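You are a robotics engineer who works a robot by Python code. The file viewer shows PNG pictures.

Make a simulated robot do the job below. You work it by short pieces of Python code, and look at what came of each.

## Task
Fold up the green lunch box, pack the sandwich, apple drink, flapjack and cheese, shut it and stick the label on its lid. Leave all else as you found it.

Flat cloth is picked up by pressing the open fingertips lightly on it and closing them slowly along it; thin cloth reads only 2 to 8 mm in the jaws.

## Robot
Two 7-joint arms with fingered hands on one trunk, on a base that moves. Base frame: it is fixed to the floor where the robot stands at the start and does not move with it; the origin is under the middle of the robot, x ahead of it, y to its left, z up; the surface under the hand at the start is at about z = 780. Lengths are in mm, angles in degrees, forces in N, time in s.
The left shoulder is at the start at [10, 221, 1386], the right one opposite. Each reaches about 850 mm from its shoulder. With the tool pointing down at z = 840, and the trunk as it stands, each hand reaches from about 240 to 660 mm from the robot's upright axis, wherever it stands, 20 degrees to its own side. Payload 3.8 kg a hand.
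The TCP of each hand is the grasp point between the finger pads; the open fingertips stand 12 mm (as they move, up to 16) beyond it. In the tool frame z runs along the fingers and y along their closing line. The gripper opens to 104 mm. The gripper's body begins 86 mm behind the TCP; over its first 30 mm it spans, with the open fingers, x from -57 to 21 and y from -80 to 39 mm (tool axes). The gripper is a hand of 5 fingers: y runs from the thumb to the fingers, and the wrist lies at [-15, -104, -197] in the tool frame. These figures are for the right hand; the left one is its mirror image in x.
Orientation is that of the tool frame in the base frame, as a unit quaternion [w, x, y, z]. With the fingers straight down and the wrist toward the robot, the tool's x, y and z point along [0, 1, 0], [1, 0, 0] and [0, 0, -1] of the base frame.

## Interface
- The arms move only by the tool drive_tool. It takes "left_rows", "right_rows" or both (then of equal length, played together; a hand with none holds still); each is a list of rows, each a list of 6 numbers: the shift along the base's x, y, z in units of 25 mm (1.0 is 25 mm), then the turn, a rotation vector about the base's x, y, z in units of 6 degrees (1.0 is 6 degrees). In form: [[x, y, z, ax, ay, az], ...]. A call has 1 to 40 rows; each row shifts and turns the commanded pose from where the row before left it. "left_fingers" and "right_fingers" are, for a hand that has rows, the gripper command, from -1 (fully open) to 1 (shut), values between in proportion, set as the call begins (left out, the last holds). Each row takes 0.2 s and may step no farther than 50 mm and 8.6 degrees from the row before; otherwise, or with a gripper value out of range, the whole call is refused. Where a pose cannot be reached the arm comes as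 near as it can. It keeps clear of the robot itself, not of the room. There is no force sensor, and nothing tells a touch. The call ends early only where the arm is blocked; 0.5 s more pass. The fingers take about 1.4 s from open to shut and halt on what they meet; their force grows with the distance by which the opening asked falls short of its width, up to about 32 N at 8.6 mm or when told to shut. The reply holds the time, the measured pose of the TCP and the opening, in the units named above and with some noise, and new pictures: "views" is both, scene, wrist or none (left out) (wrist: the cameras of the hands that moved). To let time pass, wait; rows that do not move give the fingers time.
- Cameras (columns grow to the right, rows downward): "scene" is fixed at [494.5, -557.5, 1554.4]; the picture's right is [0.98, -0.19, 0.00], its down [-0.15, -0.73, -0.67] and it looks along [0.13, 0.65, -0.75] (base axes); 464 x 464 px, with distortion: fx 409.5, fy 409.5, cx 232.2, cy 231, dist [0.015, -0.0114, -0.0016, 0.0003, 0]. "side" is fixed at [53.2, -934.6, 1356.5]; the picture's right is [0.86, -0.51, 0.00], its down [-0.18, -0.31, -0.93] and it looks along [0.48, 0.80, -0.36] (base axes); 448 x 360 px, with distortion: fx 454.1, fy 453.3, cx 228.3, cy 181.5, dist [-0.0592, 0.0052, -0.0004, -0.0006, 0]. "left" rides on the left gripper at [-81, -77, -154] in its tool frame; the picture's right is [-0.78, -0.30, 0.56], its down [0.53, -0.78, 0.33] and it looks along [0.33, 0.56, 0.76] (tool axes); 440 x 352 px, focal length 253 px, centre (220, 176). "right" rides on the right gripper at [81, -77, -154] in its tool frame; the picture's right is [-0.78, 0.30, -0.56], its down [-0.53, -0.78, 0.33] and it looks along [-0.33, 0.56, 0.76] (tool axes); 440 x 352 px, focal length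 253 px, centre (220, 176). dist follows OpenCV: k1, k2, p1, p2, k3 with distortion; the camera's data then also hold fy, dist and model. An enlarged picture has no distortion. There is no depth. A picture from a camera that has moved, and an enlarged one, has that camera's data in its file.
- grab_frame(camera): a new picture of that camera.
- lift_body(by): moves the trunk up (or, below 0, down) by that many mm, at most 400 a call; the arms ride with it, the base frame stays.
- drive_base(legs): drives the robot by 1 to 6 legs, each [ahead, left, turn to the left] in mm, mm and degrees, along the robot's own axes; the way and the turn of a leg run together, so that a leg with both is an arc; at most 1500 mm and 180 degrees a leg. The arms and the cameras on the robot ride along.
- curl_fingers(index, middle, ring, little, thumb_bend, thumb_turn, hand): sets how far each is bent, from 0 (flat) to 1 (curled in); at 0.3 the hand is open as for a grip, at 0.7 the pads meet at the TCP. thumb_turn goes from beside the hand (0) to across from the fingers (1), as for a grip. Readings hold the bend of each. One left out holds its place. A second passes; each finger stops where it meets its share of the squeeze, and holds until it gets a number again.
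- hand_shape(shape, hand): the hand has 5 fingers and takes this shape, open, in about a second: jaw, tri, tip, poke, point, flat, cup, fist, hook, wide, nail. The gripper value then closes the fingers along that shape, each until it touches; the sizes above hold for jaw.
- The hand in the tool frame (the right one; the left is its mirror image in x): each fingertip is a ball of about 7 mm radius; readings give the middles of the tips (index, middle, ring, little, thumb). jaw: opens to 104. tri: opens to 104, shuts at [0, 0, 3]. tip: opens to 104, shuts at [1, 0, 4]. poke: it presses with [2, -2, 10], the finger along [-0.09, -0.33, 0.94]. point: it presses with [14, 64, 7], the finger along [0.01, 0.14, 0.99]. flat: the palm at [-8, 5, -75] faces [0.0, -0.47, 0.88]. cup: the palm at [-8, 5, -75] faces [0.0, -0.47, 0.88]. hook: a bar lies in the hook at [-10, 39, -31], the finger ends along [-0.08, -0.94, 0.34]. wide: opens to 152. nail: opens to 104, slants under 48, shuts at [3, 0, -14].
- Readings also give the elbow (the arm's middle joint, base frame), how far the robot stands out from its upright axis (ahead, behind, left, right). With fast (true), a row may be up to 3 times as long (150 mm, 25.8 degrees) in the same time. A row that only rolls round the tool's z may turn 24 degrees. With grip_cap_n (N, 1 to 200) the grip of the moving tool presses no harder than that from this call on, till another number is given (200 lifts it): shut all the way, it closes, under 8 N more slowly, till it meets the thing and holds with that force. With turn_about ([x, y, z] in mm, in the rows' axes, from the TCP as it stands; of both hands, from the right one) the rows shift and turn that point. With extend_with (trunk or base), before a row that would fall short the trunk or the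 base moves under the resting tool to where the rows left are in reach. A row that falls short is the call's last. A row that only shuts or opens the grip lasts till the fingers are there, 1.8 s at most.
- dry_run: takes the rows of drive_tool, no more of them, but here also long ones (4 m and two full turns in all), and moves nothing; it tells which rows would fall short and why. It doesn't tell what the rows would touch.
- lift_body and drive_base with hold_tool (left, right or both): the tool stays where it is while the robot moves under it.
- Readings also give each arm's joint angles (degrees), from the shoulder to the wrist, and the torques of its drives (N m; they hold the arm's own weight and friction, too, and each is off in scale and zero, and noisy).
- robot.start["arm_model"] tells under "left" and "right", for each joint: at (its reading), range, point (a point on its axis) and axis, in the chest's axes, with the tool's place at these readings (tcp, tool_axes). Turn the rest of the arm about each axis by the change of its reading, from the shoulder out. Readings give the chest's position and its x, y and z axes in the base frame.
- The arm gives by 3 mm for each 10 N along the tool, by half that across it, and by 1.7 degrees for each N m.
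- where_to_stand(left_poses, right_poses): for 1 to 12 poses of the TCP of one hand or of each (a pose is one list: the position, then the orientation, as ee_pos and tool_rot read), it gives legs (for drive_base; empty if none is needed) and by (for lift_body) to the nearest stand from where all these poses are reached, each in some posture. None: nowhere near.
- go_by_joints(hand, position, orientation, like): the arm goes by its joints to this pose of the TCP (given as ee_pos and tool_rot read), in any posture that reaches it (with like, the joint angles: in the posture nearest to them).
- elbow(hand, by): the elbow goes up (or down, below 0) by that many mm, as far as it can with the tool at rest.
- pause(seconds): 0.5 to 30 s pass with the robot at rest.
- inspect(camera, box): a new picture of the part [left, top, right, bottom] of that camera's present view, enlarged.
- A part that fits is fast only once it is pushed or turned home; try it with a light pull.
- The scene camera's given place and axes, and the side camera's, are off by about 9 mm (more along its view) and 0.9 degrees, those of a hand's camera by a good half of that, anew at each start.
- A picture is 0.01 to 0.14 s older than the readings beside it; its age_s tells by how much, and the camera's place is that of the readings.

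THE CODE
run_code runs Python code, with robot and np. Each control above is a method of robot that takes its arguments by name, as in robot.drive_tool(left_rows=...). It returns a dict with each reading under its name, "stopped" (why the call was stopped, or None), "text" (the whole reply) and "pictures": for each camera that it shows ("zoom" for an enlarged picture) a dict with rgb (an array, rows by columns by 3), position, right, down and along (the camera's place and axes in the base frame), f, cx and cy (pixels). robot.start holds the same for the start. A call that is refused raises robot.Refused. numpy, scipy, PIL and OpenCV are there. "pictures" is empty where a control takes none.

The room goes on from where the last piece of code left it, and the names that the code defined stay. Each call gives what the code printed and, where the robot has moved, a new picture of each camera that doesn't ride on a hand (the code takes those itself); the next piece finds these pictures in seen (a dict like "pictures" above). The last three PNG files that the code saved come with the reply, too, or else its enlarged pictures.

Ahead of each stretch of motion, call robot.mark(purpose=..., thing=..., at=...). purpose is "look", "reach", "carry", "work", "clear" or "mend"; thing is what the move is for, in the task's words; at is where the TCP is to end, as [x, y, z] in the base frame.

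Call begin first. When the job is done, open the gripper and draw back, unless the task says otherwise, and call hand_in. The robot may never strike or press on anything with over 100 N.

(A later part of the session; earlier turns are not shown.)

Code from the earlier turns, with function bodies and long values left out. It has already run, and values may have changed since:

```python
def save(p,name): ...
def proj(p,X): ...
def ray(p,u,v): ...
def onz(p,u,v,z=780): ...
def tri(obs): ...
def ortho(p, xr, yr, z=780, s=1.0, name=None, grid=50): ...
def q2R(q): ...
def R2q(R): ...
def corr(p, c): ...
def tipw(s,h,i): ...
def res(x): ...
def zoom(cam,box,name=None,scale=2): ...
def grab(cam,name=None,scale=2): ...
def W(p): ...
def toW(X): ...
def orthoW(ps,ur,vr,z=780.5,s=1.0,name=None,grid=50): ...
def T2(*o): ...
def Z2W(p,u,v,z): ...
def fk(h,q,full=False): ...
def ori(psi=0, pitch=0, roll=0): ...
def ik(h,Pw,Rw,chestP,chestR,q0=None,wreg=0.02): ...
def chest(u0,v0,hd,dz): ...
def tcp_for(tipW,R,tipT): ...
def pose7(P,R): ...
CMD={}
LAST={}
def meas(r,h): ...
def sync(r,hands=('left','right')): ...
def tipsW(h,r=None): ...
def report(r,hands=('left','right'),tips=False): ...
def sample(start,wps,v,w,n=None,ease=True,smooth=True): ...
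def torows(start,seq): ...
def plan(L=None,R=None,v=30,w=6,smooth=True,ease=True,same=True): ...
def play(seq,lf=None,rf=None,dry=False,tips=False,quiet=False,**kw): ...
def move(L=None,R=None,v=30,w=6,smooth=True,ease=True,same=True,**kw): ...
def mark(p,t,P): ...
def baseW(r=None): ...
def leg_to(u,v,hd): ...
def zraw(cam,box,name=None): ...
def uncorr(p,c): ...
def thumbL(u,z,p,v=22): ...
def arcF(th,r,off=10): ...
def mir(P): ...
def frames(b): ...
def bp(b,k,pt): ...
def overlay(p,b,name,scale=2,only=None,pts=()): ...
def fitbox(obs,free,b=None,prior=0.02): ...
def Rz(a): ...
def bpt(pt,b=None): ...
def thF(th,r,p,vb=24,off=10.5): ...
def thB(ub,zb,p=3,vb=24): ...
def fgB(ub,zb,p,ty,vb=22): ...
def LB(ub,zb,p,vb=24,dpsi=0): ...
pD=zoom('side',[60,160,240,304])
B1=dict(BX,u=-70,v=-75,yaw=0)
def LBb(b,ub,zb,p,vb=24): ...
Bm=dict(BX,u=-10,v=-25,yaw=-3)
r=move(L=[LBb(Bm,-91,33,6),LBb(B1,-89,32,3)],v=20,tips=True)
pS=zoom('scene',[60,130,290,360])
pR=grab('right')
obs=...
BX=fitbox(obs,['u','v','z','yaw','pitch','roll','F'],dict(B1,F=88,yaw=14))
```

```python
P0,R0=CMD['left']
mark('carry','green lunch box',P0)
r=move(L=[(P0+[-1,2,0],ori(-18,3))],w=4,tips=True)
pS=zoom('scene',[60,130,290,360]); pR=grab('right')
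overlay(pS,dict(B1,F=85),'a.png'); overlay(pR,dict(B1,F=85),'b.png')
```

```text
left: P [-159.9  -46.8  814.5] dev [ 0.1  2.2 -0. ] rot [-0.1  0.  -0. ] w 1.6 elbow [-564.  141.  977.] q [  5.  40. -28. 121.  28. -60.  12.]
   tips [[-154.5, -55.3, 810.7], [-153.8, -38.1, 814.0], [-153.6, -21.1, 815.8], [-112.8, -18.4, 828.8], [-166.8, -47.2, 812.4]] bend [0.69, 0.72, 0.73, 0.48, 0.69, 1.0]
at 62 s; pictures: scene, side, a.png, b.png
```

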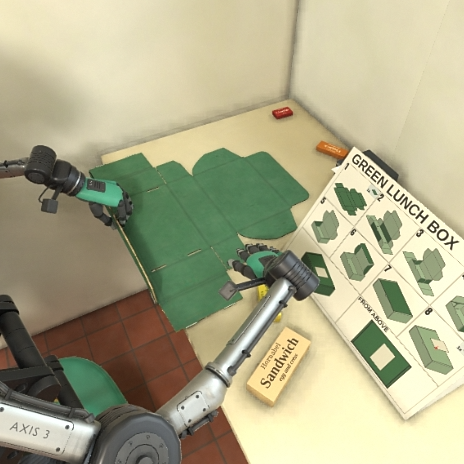

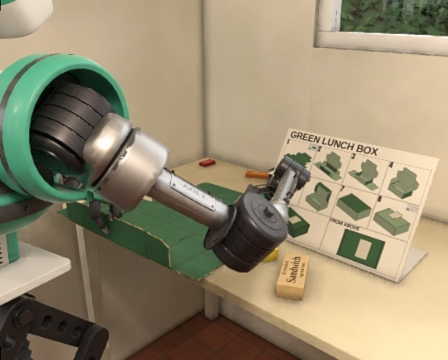

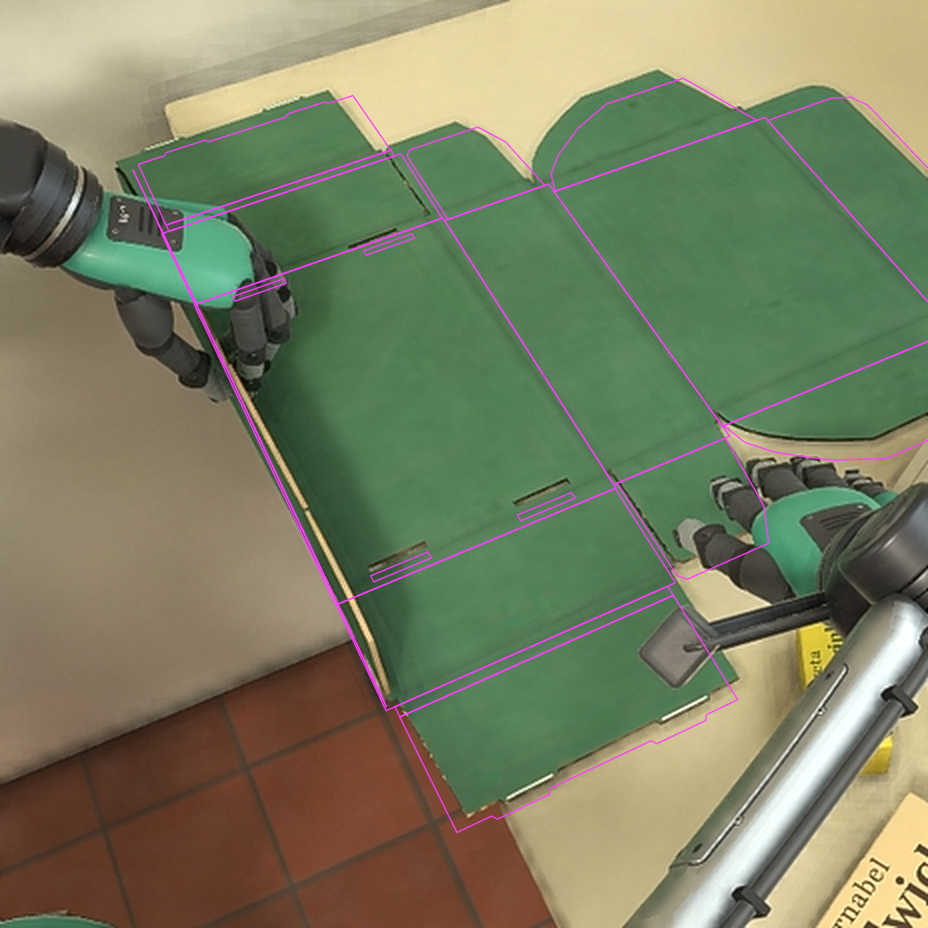

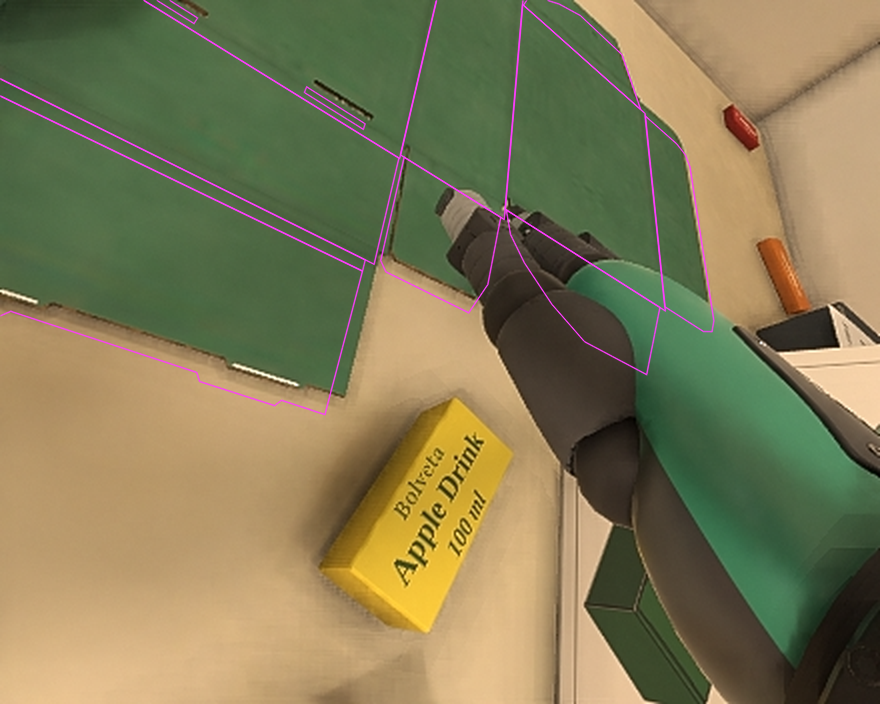

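```python
obs=[(pS,'floor',(88.3,-131.3),610,470),(pS,'floor',(88.3,131.3),429,214),(pS,'floor',(63,-127),569,482),(pS,'floor',(28,-127),514,503),(pS,'floor',(-28,-127),426,545),(pS,'floor',(-63,-127),370,569),(pS,'floor',(63,127),397,230),(pS,'iR',(-81,-294),467,815),(pS,'lid',(167,-123),717,412),(pS,'iL',(81,294),330,91),
(pS,'F',(-165,-131),306,509),(pR,'iR',(81,-294),345,394),(pR,'floor',(88.3,-131.3),407,147)]
BX=fitbox(obs,['u','v','z','yaw','F'],dict(B1,F=84,yaw=2))
P0,R0=CMD['left']
mark('work','green lunch box',P0+[0,0,-11])
r=move(L=[(P0+[0.5,0,-11],R0)],v=4,tips=True); print(r['left_joint torques'])
pS=zoom('scene',[60,130,290,360]); pR=grab('right')
def tilt(b,a,ue=-124):
    c=dict(b); d=b['u']-ue; c['u']=ue+d*np.cos(np.radians(a))-3*np.sin(np.radians(a)); c['z']=783+d*np.sin(np.radians(a)); c['pitch']=-a; return c
overlay(pS,dict(tilt(BX,12),B=-12,F=95),'a.png'); overlay(pR,dict(tilt(BX,12),B=-12,F=95),'b.png')
```

```text
{'u': -72.7, 'v': -66.0, 'z': 782.7, 'yaw': 2.0, 'F': 88.2} res [-0.7 -0.2  0.1 -0.4 -0.6 -0.2  0.5  1.3  0.8 -0.4  0.5  0.2  0.4 -0.1 -0.6  0.6 -1.1 -1.1  0.9  1.2  0.4  1.   0.7  0.2  0.2 -1.9]
left: P [-159.6  -47.8  805. ] dev [-0.1  1.2  1.5] rot [-0.  -0.1 -0. ] w 1.6 elbow [-563.  141.  979.] q [  5.  39. -28. 120.  27. -58.  11.]
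   tips [[-154.2, -56.3, 801.2], [-153.5, -39.1, 804.5], [-153.3, -22.1, 806.3], [-112.5, -19.4, 819.4], [-166.5, -48.2, 802.8]] bend [0.7, 0.72, 0.73, 0.48, 0.69, 1.0]
[4.29, 1.81, 2.54, 3.7, -0.01, 0.38, -0.09]
at 64 s; pictures: scene, side, a.png, b.png
```

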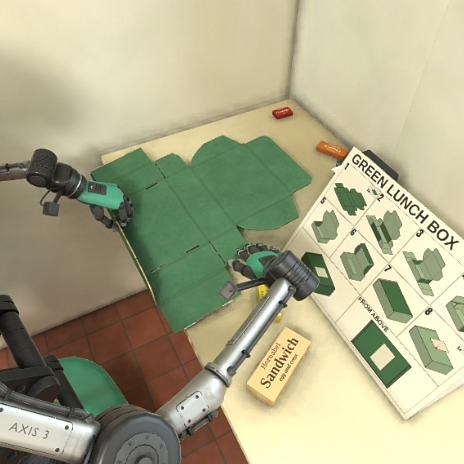

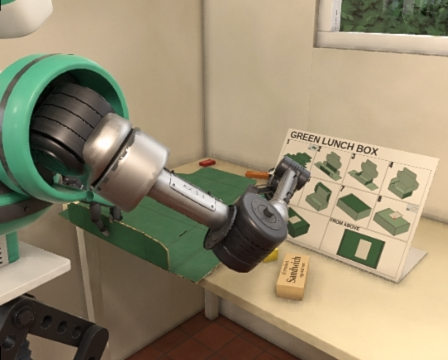

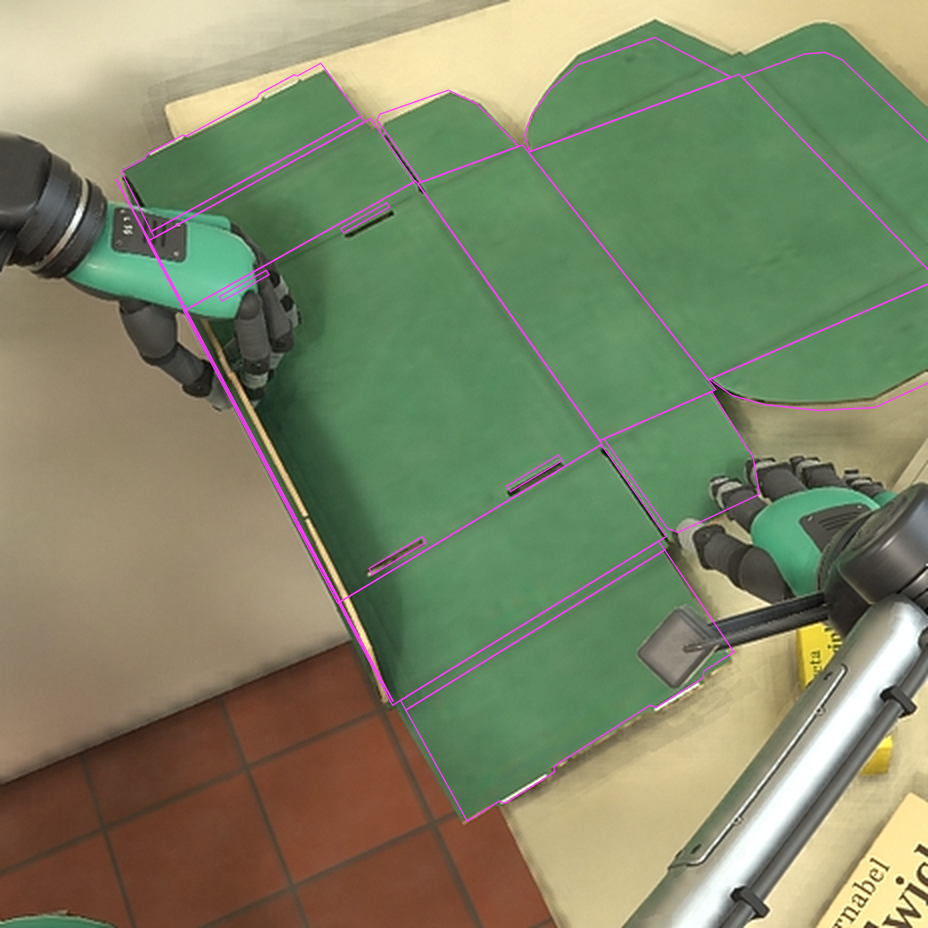

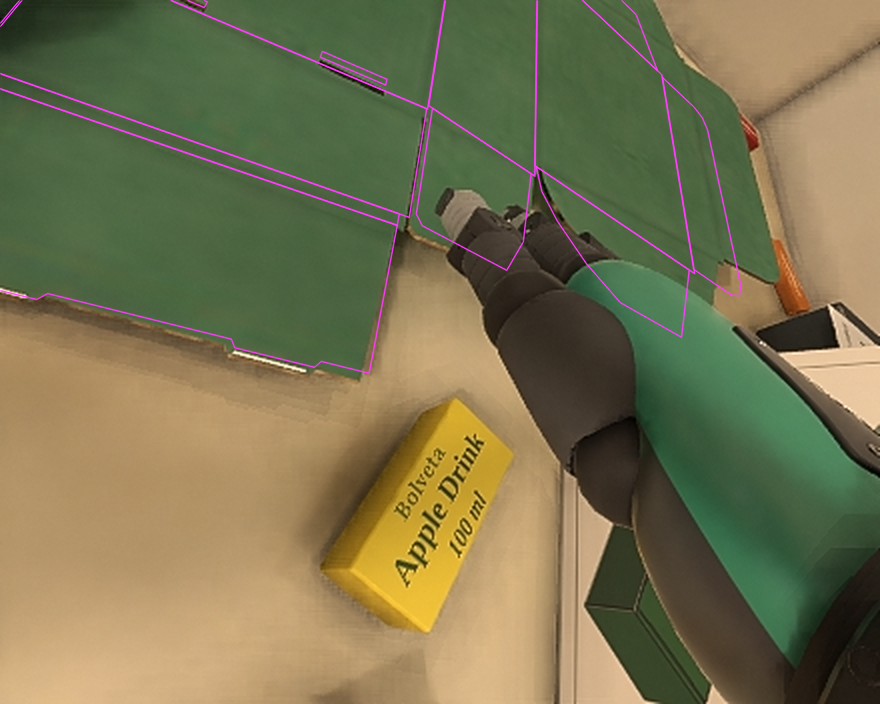

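```python
BF=dict(BX)
obs=[(pS,'floor',(88.3,-131.3),603,449),(pS,'floor',(88.3,131.3),420,191),(pS,'floor',(63,-127),562,465),(pS,'floor',(28,-127),509,494),(pS,'floor',(-28,-127),423,542),(pS,'floor',(-63,-127),369,573),(pS,'floor',(63,127),393,214),(pS,'iR',(-81,-294),465,823),(pS,'lid',(167,-123),711,379),(pS,'lid',(167,123),528,150),
(pS,'dL',(304,191),655,19),(pS,'lid',(335,122),741,52),(pS,'F',(-165,-131),305,517),(pR,'iR',(81,-294),360,376),(pR,'floor',(88.3,-131.3),425,116),(pR,'lid',(167,-123),539,169),(pR,'lid',(335,-122),722,263),(pS,'eBL',(147,212),453,94)]
BT=fitbox(obs,['u','v','z','yaw','pitch','roll','F','B','lid','oR'],dict(tilt(BX,11),B=-4,F=95))
for k,pt in [('eBR',(90,-212)),('eBR',(147,-212)),('B',(166,-131)),('dR',(210,-176)),('dR',(240,-191)),('iR',(82,-294)),('oR',(87,-211))]: print(k,pt,bp(BT,k,pt))
print(tipsW('right'))
```

```text
{'u': -74.4, 'v': -66.9, 'z': 790.9, 'yaw': 1.8, 'pitch': -9.3, 'roll': -0.3, 'F': 96.9, 'B': -3.2, 'lid': 0.8, 'oR': -0.2} res [-0.2 -0.3  1.6  0.5 -0.1 -0.2  0.2  0.   0.4 -0.   0.1 -0.3 -0.9 -1.  -0.6 -0.5  0.   0.5  1.9  0.7  0.4  0.6 -0.4  0.2  0.3  0.7  0.6  1.4 -0.9 -0.1 -0.6
 -1.4  0.  -1.  -1.4 -0.8]
eBR (90, -212) [  21.  -276.   806.4]
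eBR (147, -212) [  77.6 -274.2  812.5]
B (166, -131) [  94.  -192.7  814.1]
dR (210, -176) [ 139.  -236.3  819.6]
dR (240, -191) [ 169.3 -250.4  823.3]
iR (82, -294) [  15.6 -358.2  805.1]
oR (87, -211) [  17.9 -275.1  805.8]
[[  45.7 -285.9  852.5]
 [  71.6 -281.3  847.8]
 [  90.8 -294.3  853. ]
 [ 105.5 -322.2  862.1]
 [   8.8 -319.4  874.4]]
at 64 s; pictures: none, as the robot has not moved
```

```python
mark('reach','back wall of the lunch box',[60,-330,790])
r=robot.curl_fingers(thumb_bend=1.0,hand='right'); report(r,['right'],tips=True); print(r['right_fingertips'])
pS=zoom('scene',[210,230,310,330],'a.png'); pR=grab('right','b.png')
```

```text
right: P [  38.4 -383.7  828.4] dev [ 1.9  3.2 -0.8] rot [-0.4 -0.   0.3] w 51.4 elbow [-274. -613. 1041.] q [ 41.  41. -35.  74.  81. -69. -58.]
   tips [[45.9, -286.2, 852.5], [71.8, -281.6, 847.8], [91.0, -294.6, 853.0], [106.4, -321.5, 863.0], [8.1, -332.8, 881.6]] bend [0.0, 0.0, 0.0, 0.0, 0.97, 0.0]
[[12.4, 96.9, -24.7], [-12.0, 106.7, -20.0], [-33.4, 97.8, -25.1], [-54.0, 74.5, -35.0], [40.0, 43.4, -53.5]]
at 65 s; pictures: scene, side, a.png, b.png
```

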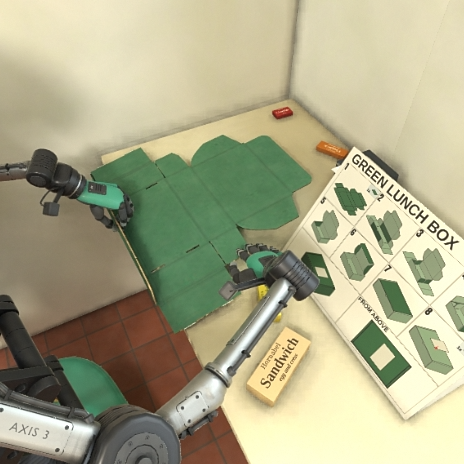

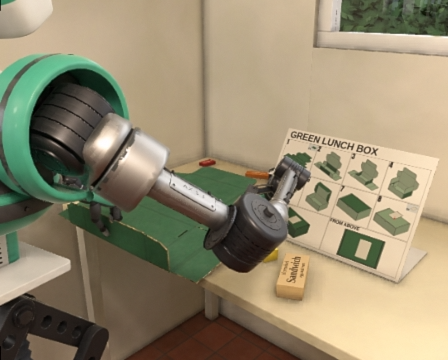

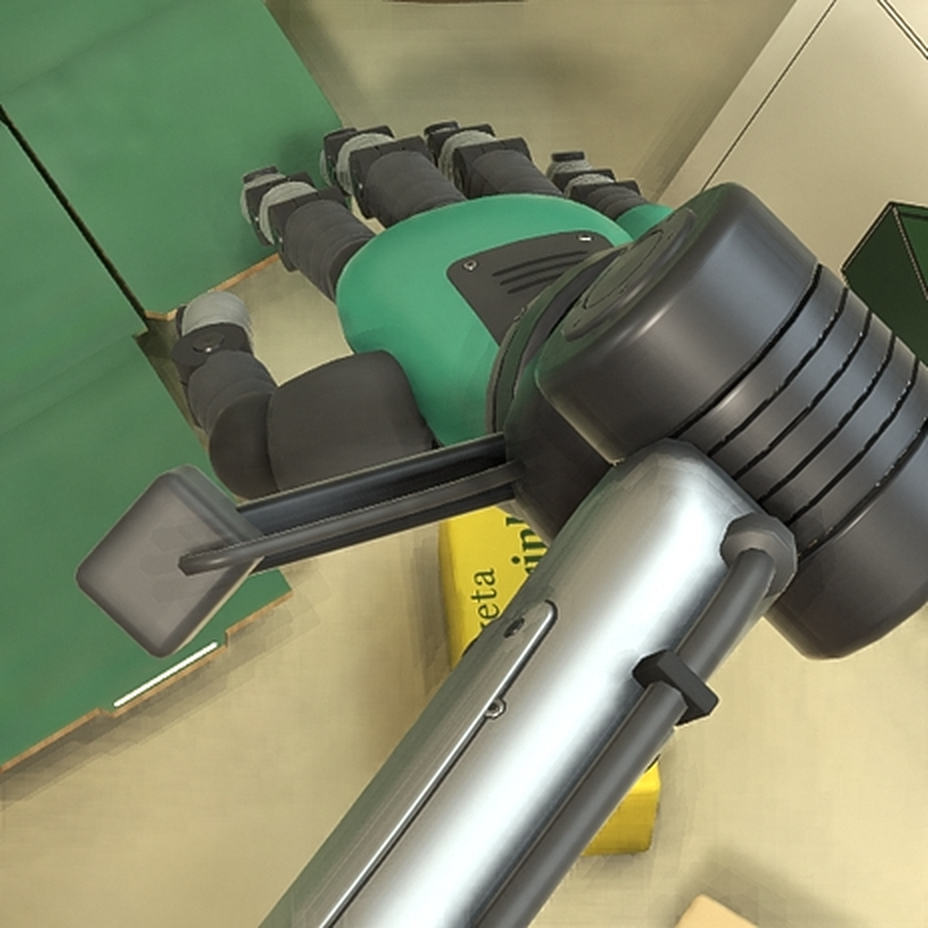

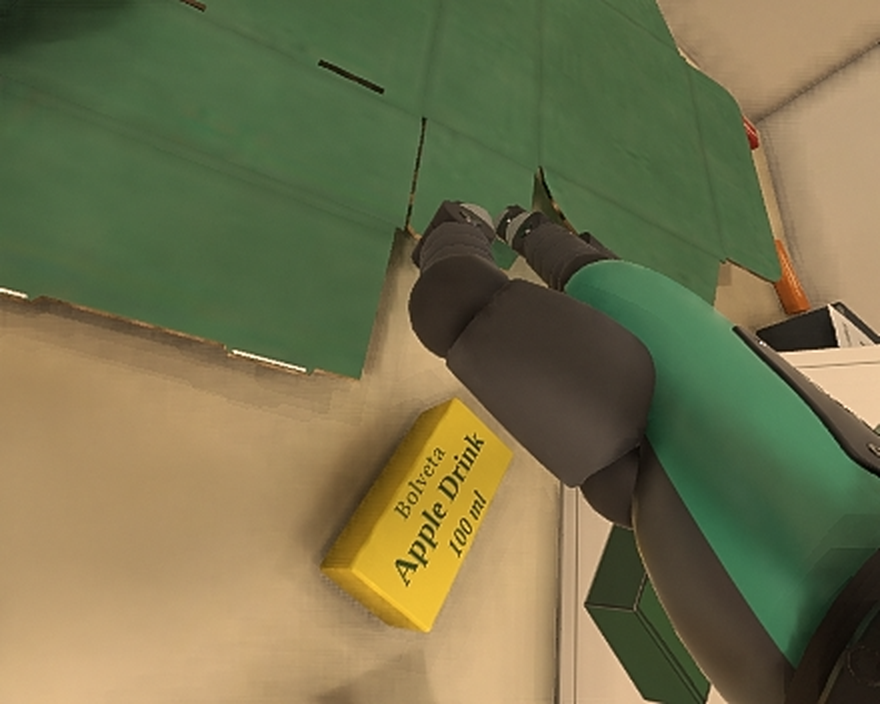

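```python
FT=np.array(LAST['right_fingertips'])
def RI(P,psi=78,pitch=0,roll=0,sp=None):
    R=ori(psi,pitch,roll); t=(tcp_for(P,R,FT[0]),R)
    return t+(sp,) if sp else t
Rw=[RI([96,-258,846]),RI([103,-246,826],sp=12),RI([106,-232,808],sp=12),RI([105,-213,797],sp=12),RI([102,-193,797],80,sp=12)]
seq=plan(R=Rw,v=20); play(seq,dry=True)
mark('reach','back wall of the lunch box',Rw[-1][0])
r=play(seq,tips=True)
pS=zoom('scene',[160,180,310,330]); pR=grab('right'); pL=grab('left')
overlay(pS,BT,'a.png'); overlay(pR,BT,'b.png'); overlay(pL,BT,'c.png')
```

```text
12 rows; every row is in reach
right: P [  98.7 -289.   771.5] dev [ 1.4  1.6 -0.8] rot [ 0.1  0.2 -0.2] w 52.3 elbow [-209. -468. 1064.] q [ 59.  14. -39.  29.  76. -64. -76.]
   tips [[106.1, -193.4, 794.9], [127.9, -187.1, 790.6], [149.0, -198.7, 796.5], [165.8, -225.6, 807.1], [66.2, -238.7, 824.4]] bend [0.0, 0.01, 0.0, 0.0, 0.98, 0.0]
at 68 s; pictures: scene, side, a.png, b.png, c.png
```

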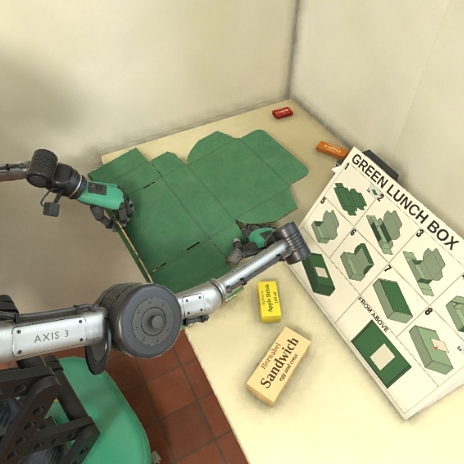

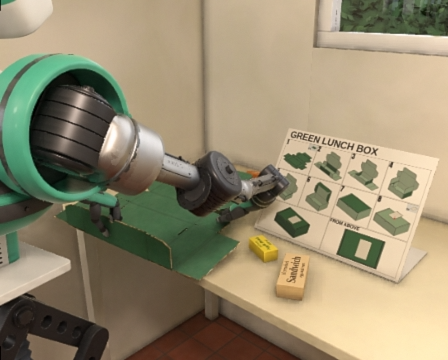

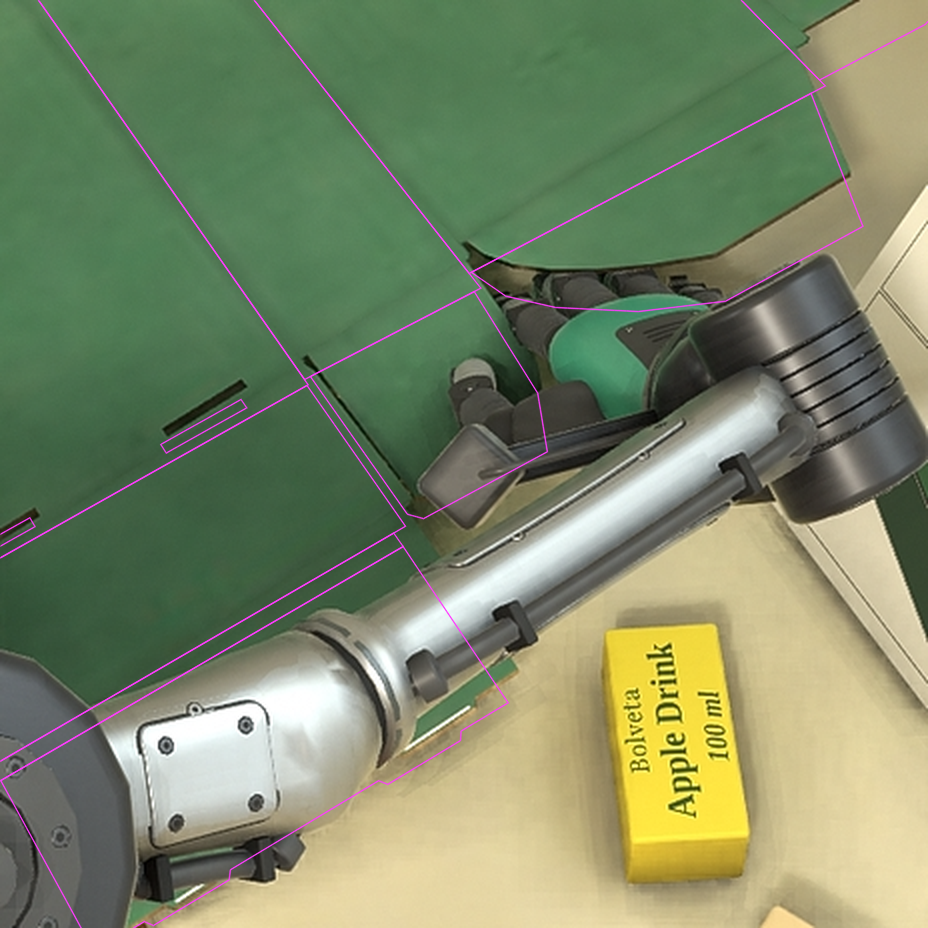

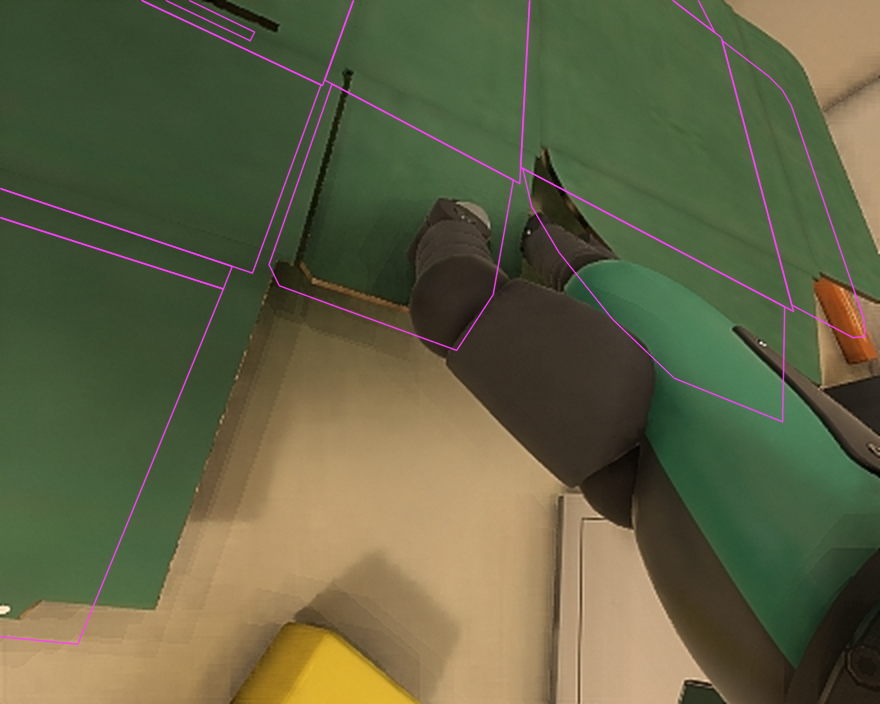

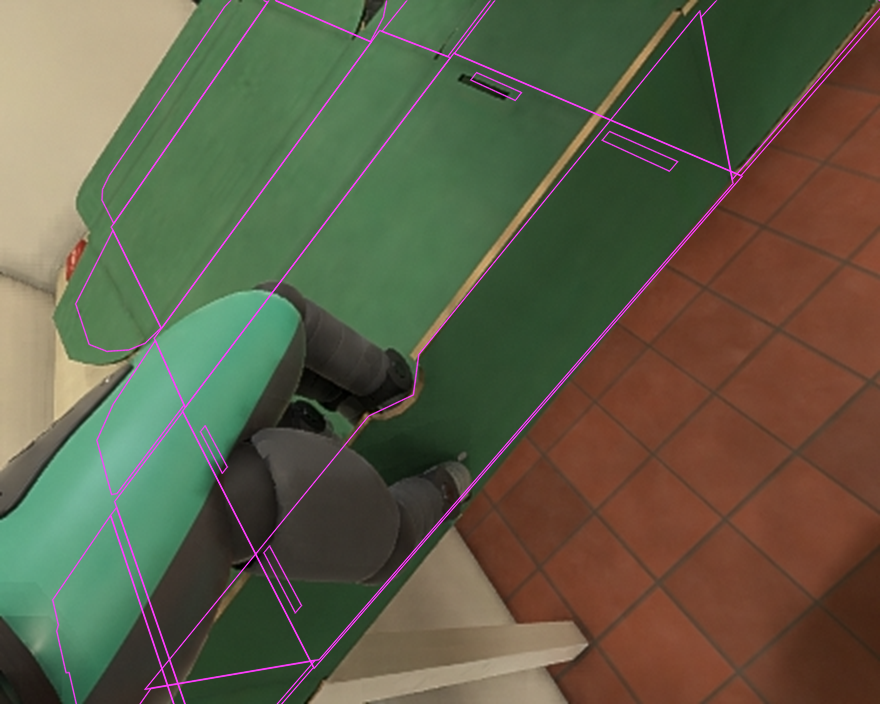

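```python
P0,R0=CMD['left']
mark('reach','floor of the lunch box',[-126,-100,789])
move(L=[(P0+[0,0,9],R0)],v=5,quiet=True)
r=move(L=[(P0+[3,-3,9],ori(-15,2),2),([-138,-80,812],ori(-3,0),14),([-127,-98,803],ori(3,0),12),([-126.5,-100,788.5],ori(3,0),6)],lf=-0.45,tips=True); print(r['left_joint torques'])
pS=zoom('scene',[80,110,320,350]); pR=grab('right'); pL=grab('left')
b_=dict(BF,B=15,F=88,yaw=3.5,v=-62)
overlay(pS,b_,'a.png'); overlay(pR,b_,'b.png'); overlay(pL,b_,'c.png')
```

```text
left: P [-124.8 -100.5  797.1] dev [ 1.7 -0.5  8.6] rot [ 0.2 -1.6  0.2] w 76.2 elbow [-521.   59.  938.] q [ 10.  20. -35. 113.  -0. -72.  33.]
   tips [[-80.4, -102.0, 793.8], [-82.0, -87.1, 795.7], [-83.1, -71.1, 798.4], [-72.7, -54.6, 817.4], [-173.4, -104.5, 792.8]] bend [0.42, 0.42, 0.43, 0.33, 0.4, 0.98]
[2.52, -0.24, 0.09, 0.07, 0.83, -0.29, -0.11]
at 72 s; pictures: scene, side, a.png, b.png, c.png
```

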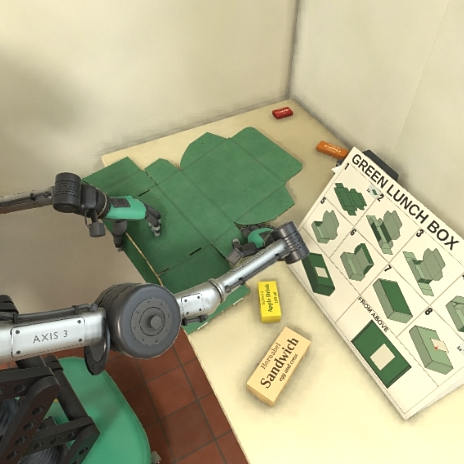

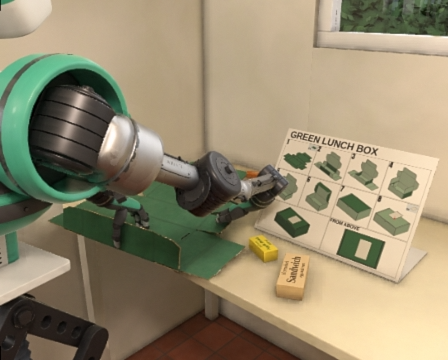

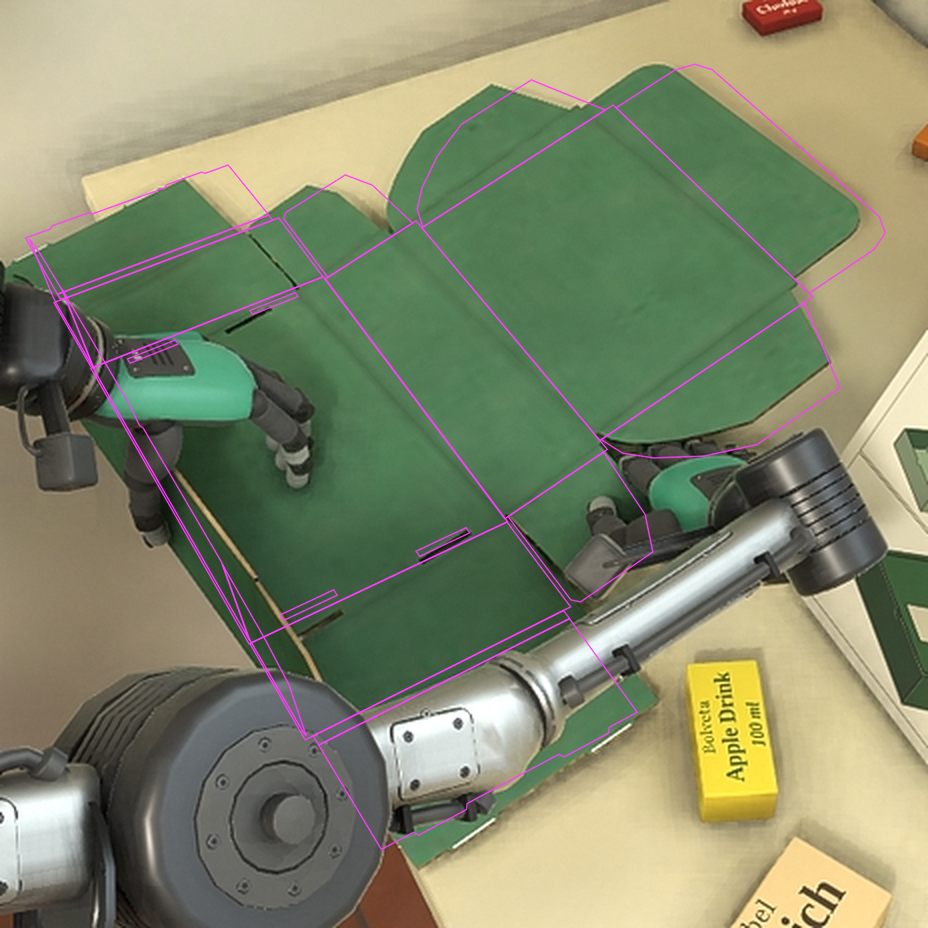

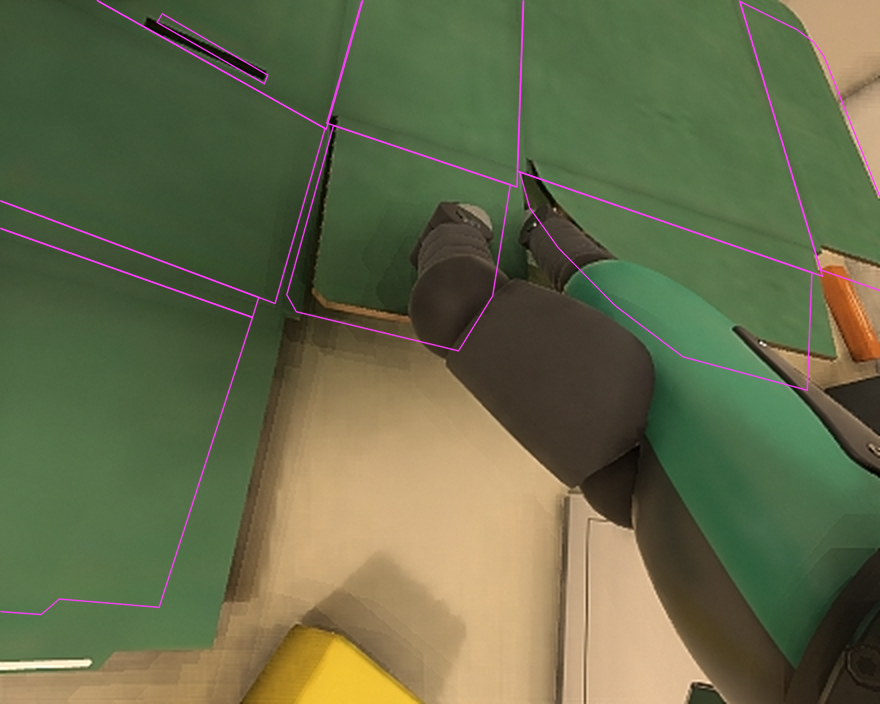

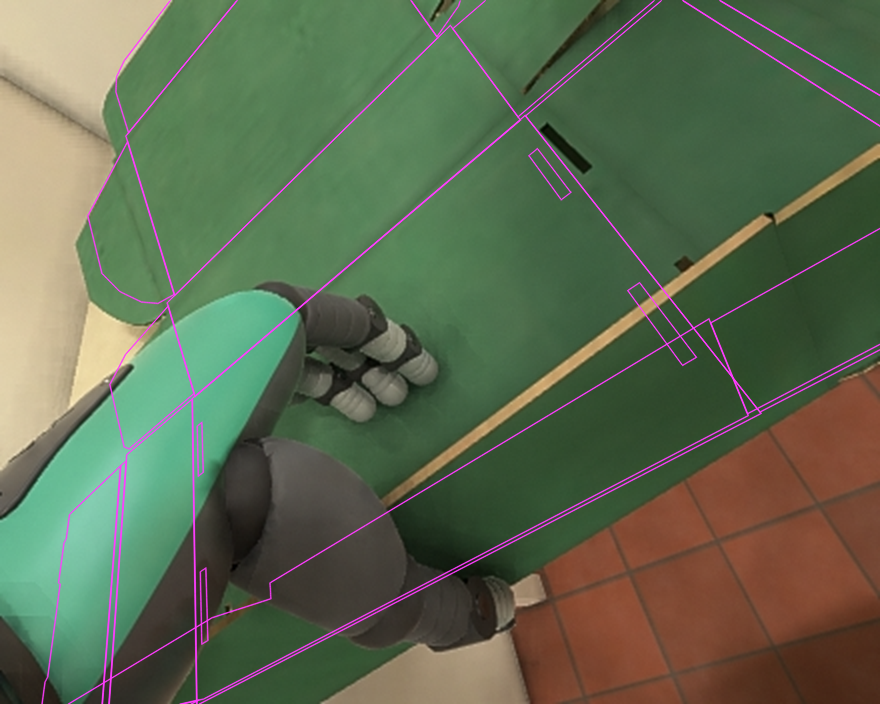

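```python
obs=[(pS,'floor',(88.3,-131.3),513,523),(pS,'floor',(88.3,131.3),297,288),(pS,'floor',(63,-127),470,535),(pS,'floor',(28,-127),421,561),(pS,'floor',(-28,-127),342,612),(pS,'floor',(63,127),271,310),(pS,'floor',(28,127),227,333),(pS,'iR',(-81,-294),424,865),(pS,'lid',(167,-123),601,439),(pS,'iL',(81,294),186,181),
(pS,'dL',(304,191),492,85),(pS,'lid',(335,122),578,106),(pS,'dR',(304,-191),828,360),(pS,'F',(-165,-131),256,579),(pR,'iR',(81,-294),214,648),(pR,'floor',(88.3,-131.3),334,118),(pR,'lid',(167,-123),530,160),(pR,'lid',(335,-122),818,262),(pL,'floor',(88.3,-131.3),527,92),(pL,'F',(-165,-131),768,213),(pL,'floor',(63,-127),543,127),(pL,'floor',(28,-127),588,170)]
BT=fitbox(obs,['u','v','z','yaw','pitch','roll','F','B','lid','oR','dR'],dict(b_,yaw=7,F=98))
overlay(pS,BT,'a.png')
print((tipsW('right')-[BT['u'],BT['v'],783])@Rz(BT['yaw']));print((tipsW('left')-[BT['u'],BT['v'],783])@Rz(BT['yaw']))
```

```text
{'u': -84.4, 'v': -78.1, 'z': 786.6, 'yaw': 8.3, 'pitch': -3.1, 'roll': -0.3, 'F': 101.2, 'B': 10.0, 'lid': -0.4, 'oR': 0.6, 'dR': 10.8} res [-2.5 -3.1  1.3  0.7  0.8 -0.5  1.5  1.2  1.6 -0.8 -0.2 -1.1 -0.2 -1.2 -2.1  0.9 -0.8 -2.1 -0.1  0.2  1.   0.4  0.9  0.8  2.6 -0.8  1.   0.3 -0.1  1.5 -1.2
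  0.2 -1.4  1.  -1.  -4.1 -0.6  1.8  1.8 -1.2  1.1  0.7  0.4  0.2]
[[ 170.7 -140.6   10.7]
 [ 193.2 -138.7    3.6]
 [ 212.2 -152.7   10.9]
 [ 225.1 -179.4   22.2]
 [ 125.3 -179.7   41. ]]
[[  0.5 -24.3  10.8]
 [  1.1  -9.3  12.7]
 [  2.3   6.7  15.4]
 [ 15.   21.6  34.4]
 [-91.8 -13.3   9.8]]
at 72 s; pictures: a.png
```

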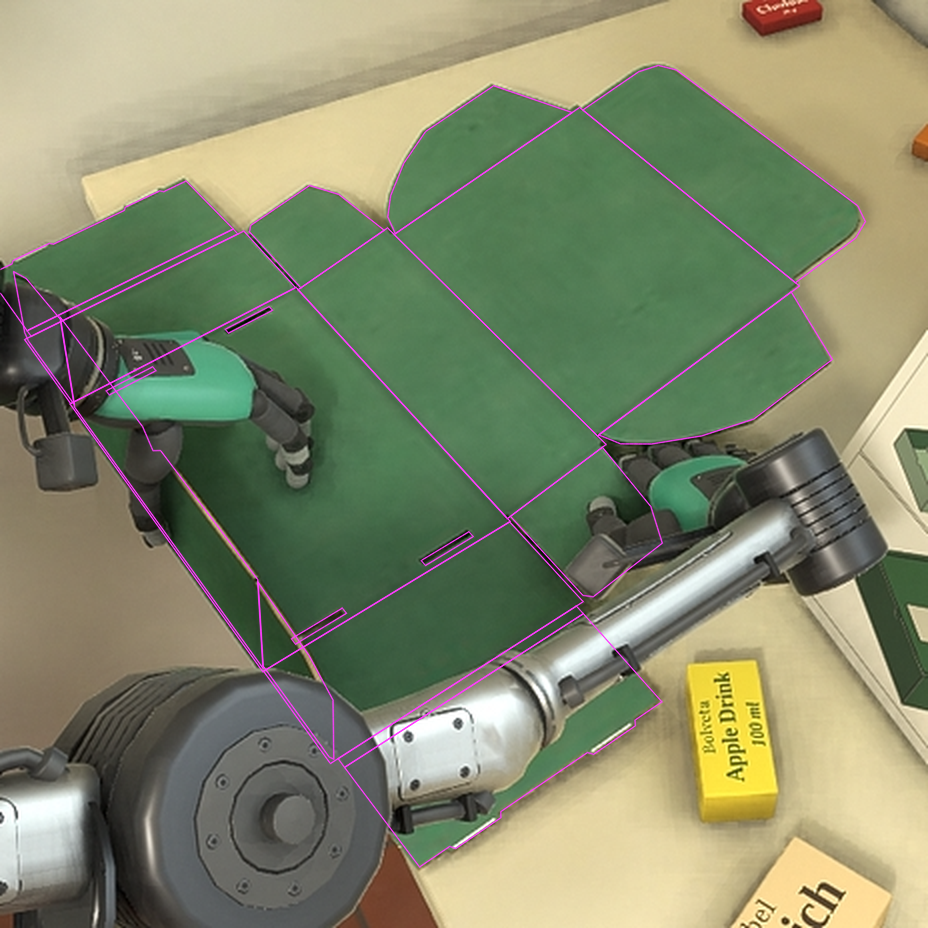

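```python
BX=dict(BT,z=783,pitch=0,roll=0)
P0,R0=CMD['left']
mark('mend','floor of the lunch box',LBb(BX,-68,6,0,-96)[0])
r=move(L=[(P0+[-6,-2,15],R0,8),LBb(BX,-68,22,0,-80)+(20,),LBb(BX,-68,14,0,-96)+(10,),LBb(BX,-68,5.5,0,-96)+(6,)],lf=-1,tips=True); print(r['left_joint torques'])
pS=zoom('scene',[80,110,320,350]); pR=grab('right'); pL=grab('left')
b_=dict(BX,B=15,F=82)
overlay(pS,b_,'a.png'); overlay(pR,b_,'b.png'); overlay(pL,b_,'c.png')
```

```text
left: P [-137.5 -182.3  796.5] dev [0.4 0.6 8.5] rot [ 0.2 -1.6  0.4] w 99.9 elbow [-501.   14.  929.] q [ 13.  12. -48. 109. -13. -79.  47.]
   tips [[-78.1, -179.6, 794.6], [-80.9, -161.1, 794.2], [-82.0, -146.7, 798.0], [-91.1, -132.9, 815.2], [-196.6, -191.6, 793.4]] bend [0.3, 0.3, 0.3, 0.33, 0.32, 0.97]
[1.8, -1.29, -0.39, 0.58, 1.45, 0.16, -0.07]
at 74 s; pictures: scene, side, a.png, b.png, c.png
```

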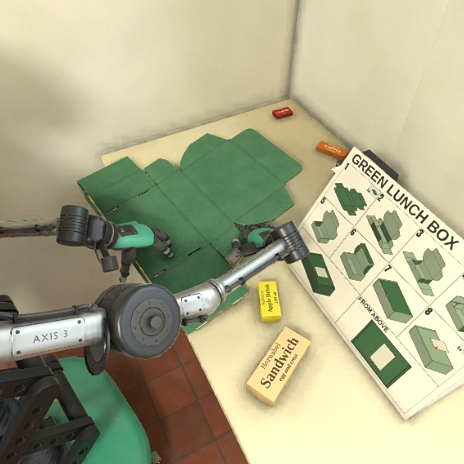

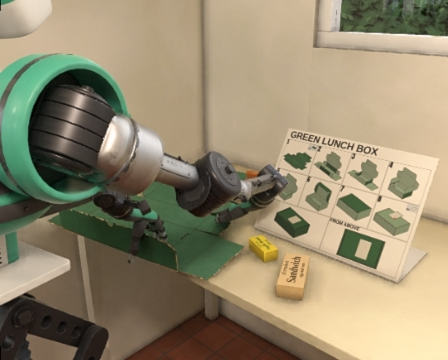

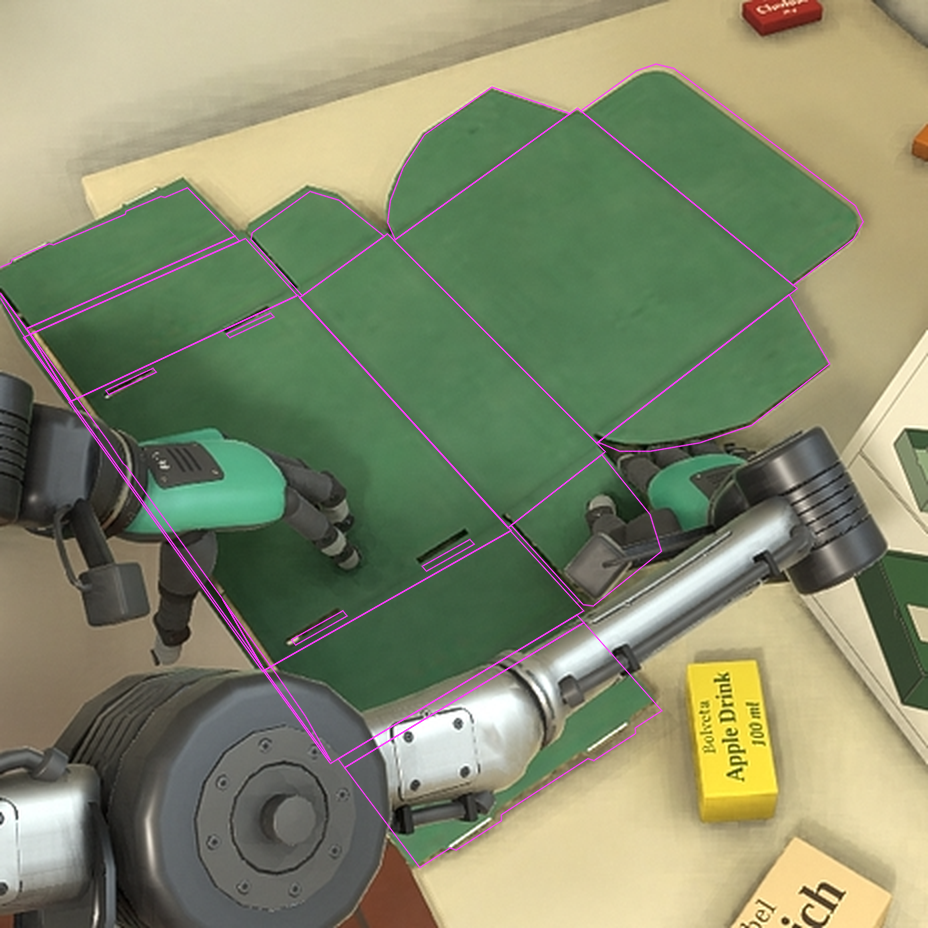

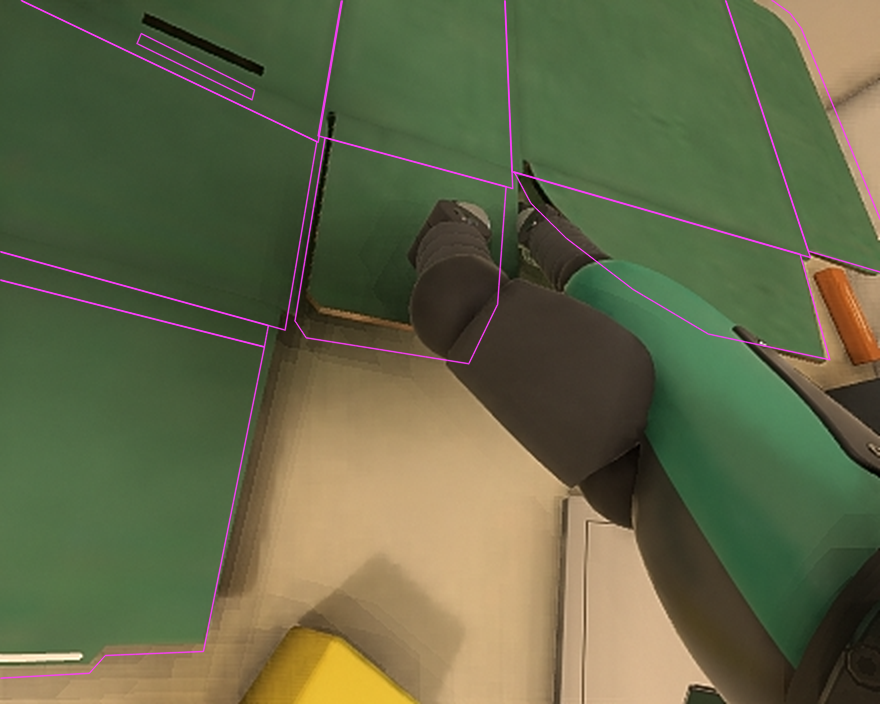

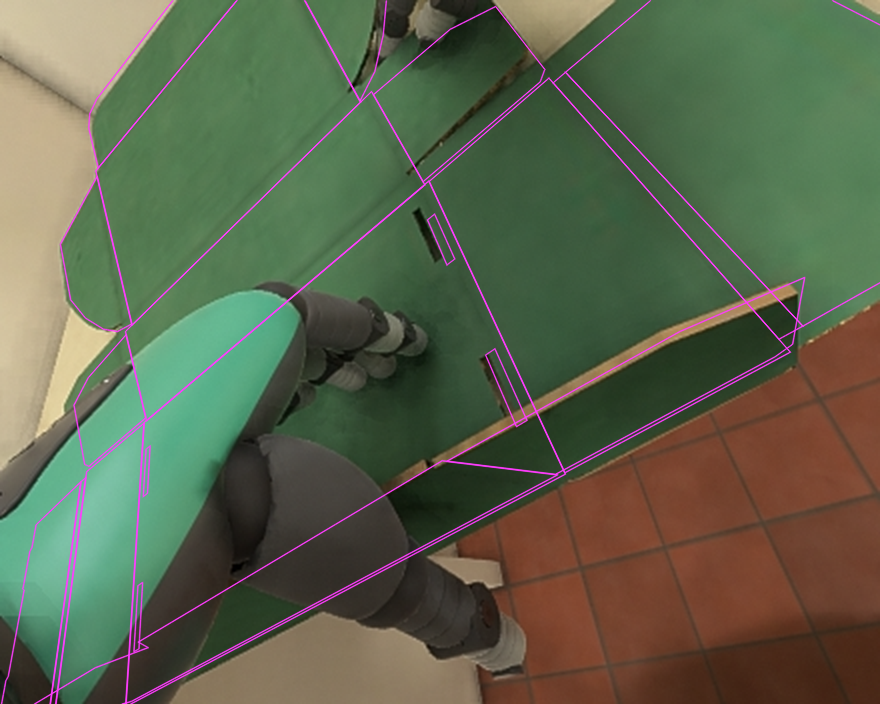

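```python
def RB(pt,psi,pitch=0,roll=0,sp=None,b=None): 
    b=b or BX; return RI(bpt(pt,b),psi+b['yaw'],pitch,roll,sp)
Rw=[RB((169,-120,13),73),RB((155,-115,31),75),RB((134,-115,46),80),RB((97,-113,58),86)]
P0,R0=CMD['left']
seq=plan(R=Rw,L=[(P0+[0,0,-2.5],R0)],v=11,same=False); play(seq,dry=True)
mark('work','back wall of the lunch box',Rw[-1][0])
r=play(seq,tips=True)
pS=zoom('scene',[80,70,350,340]); pD=zoom('side',[40,90,280,282]); pL=grab('left')
b_=dict(BX,B=88,F=82)
overlay(pS,b_,'a.png'); overlay(pD,b_,'b.png'); overlay(pL,b_,'c.png')
```

```text
10 rows; every row is in reach
left: P [-138.3 -181.7  793.5] dev [-0.5  1.2  8. ] rot [ 0.3 -1.8  0.5] w 97.9 elbow [-504.   17.  928.] q [ 13.  12. -48. 109. -14. -78.  47.]
   tips [[-79.0, -178.9, 791.8], [-81.5, -162.8, 791.5], [-83.0, -146.0, 795.3], [-92.4, -131.8, 813.3], [-201.6, -190.4, 792.0]] bend [0.3, 0.3, 0.3, 0.33, 0.0, 0.97]
right: P [  52.5 -270.2  818.5] dev [5.  1.4 2.7] rot [ 0.8 -0.2 -1. ] w 53.7 elbow [-228. -512. 1047.] q [ 54.  22. -42.  54.  79. -73. -71.]
   tips [[40.1, -174.4, 846.0], [57.7, -164.1, 840.2], [80.2, -171.0, 845.1], [102.1, -191.1, 856.1], [10.0, -229.6, 871.2]] bend [0.0, 0.0, 0.0, 0.0, 0.96, 0.01]
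at 77 s; pictures: scene, side, a.png, b.png, c.png
```

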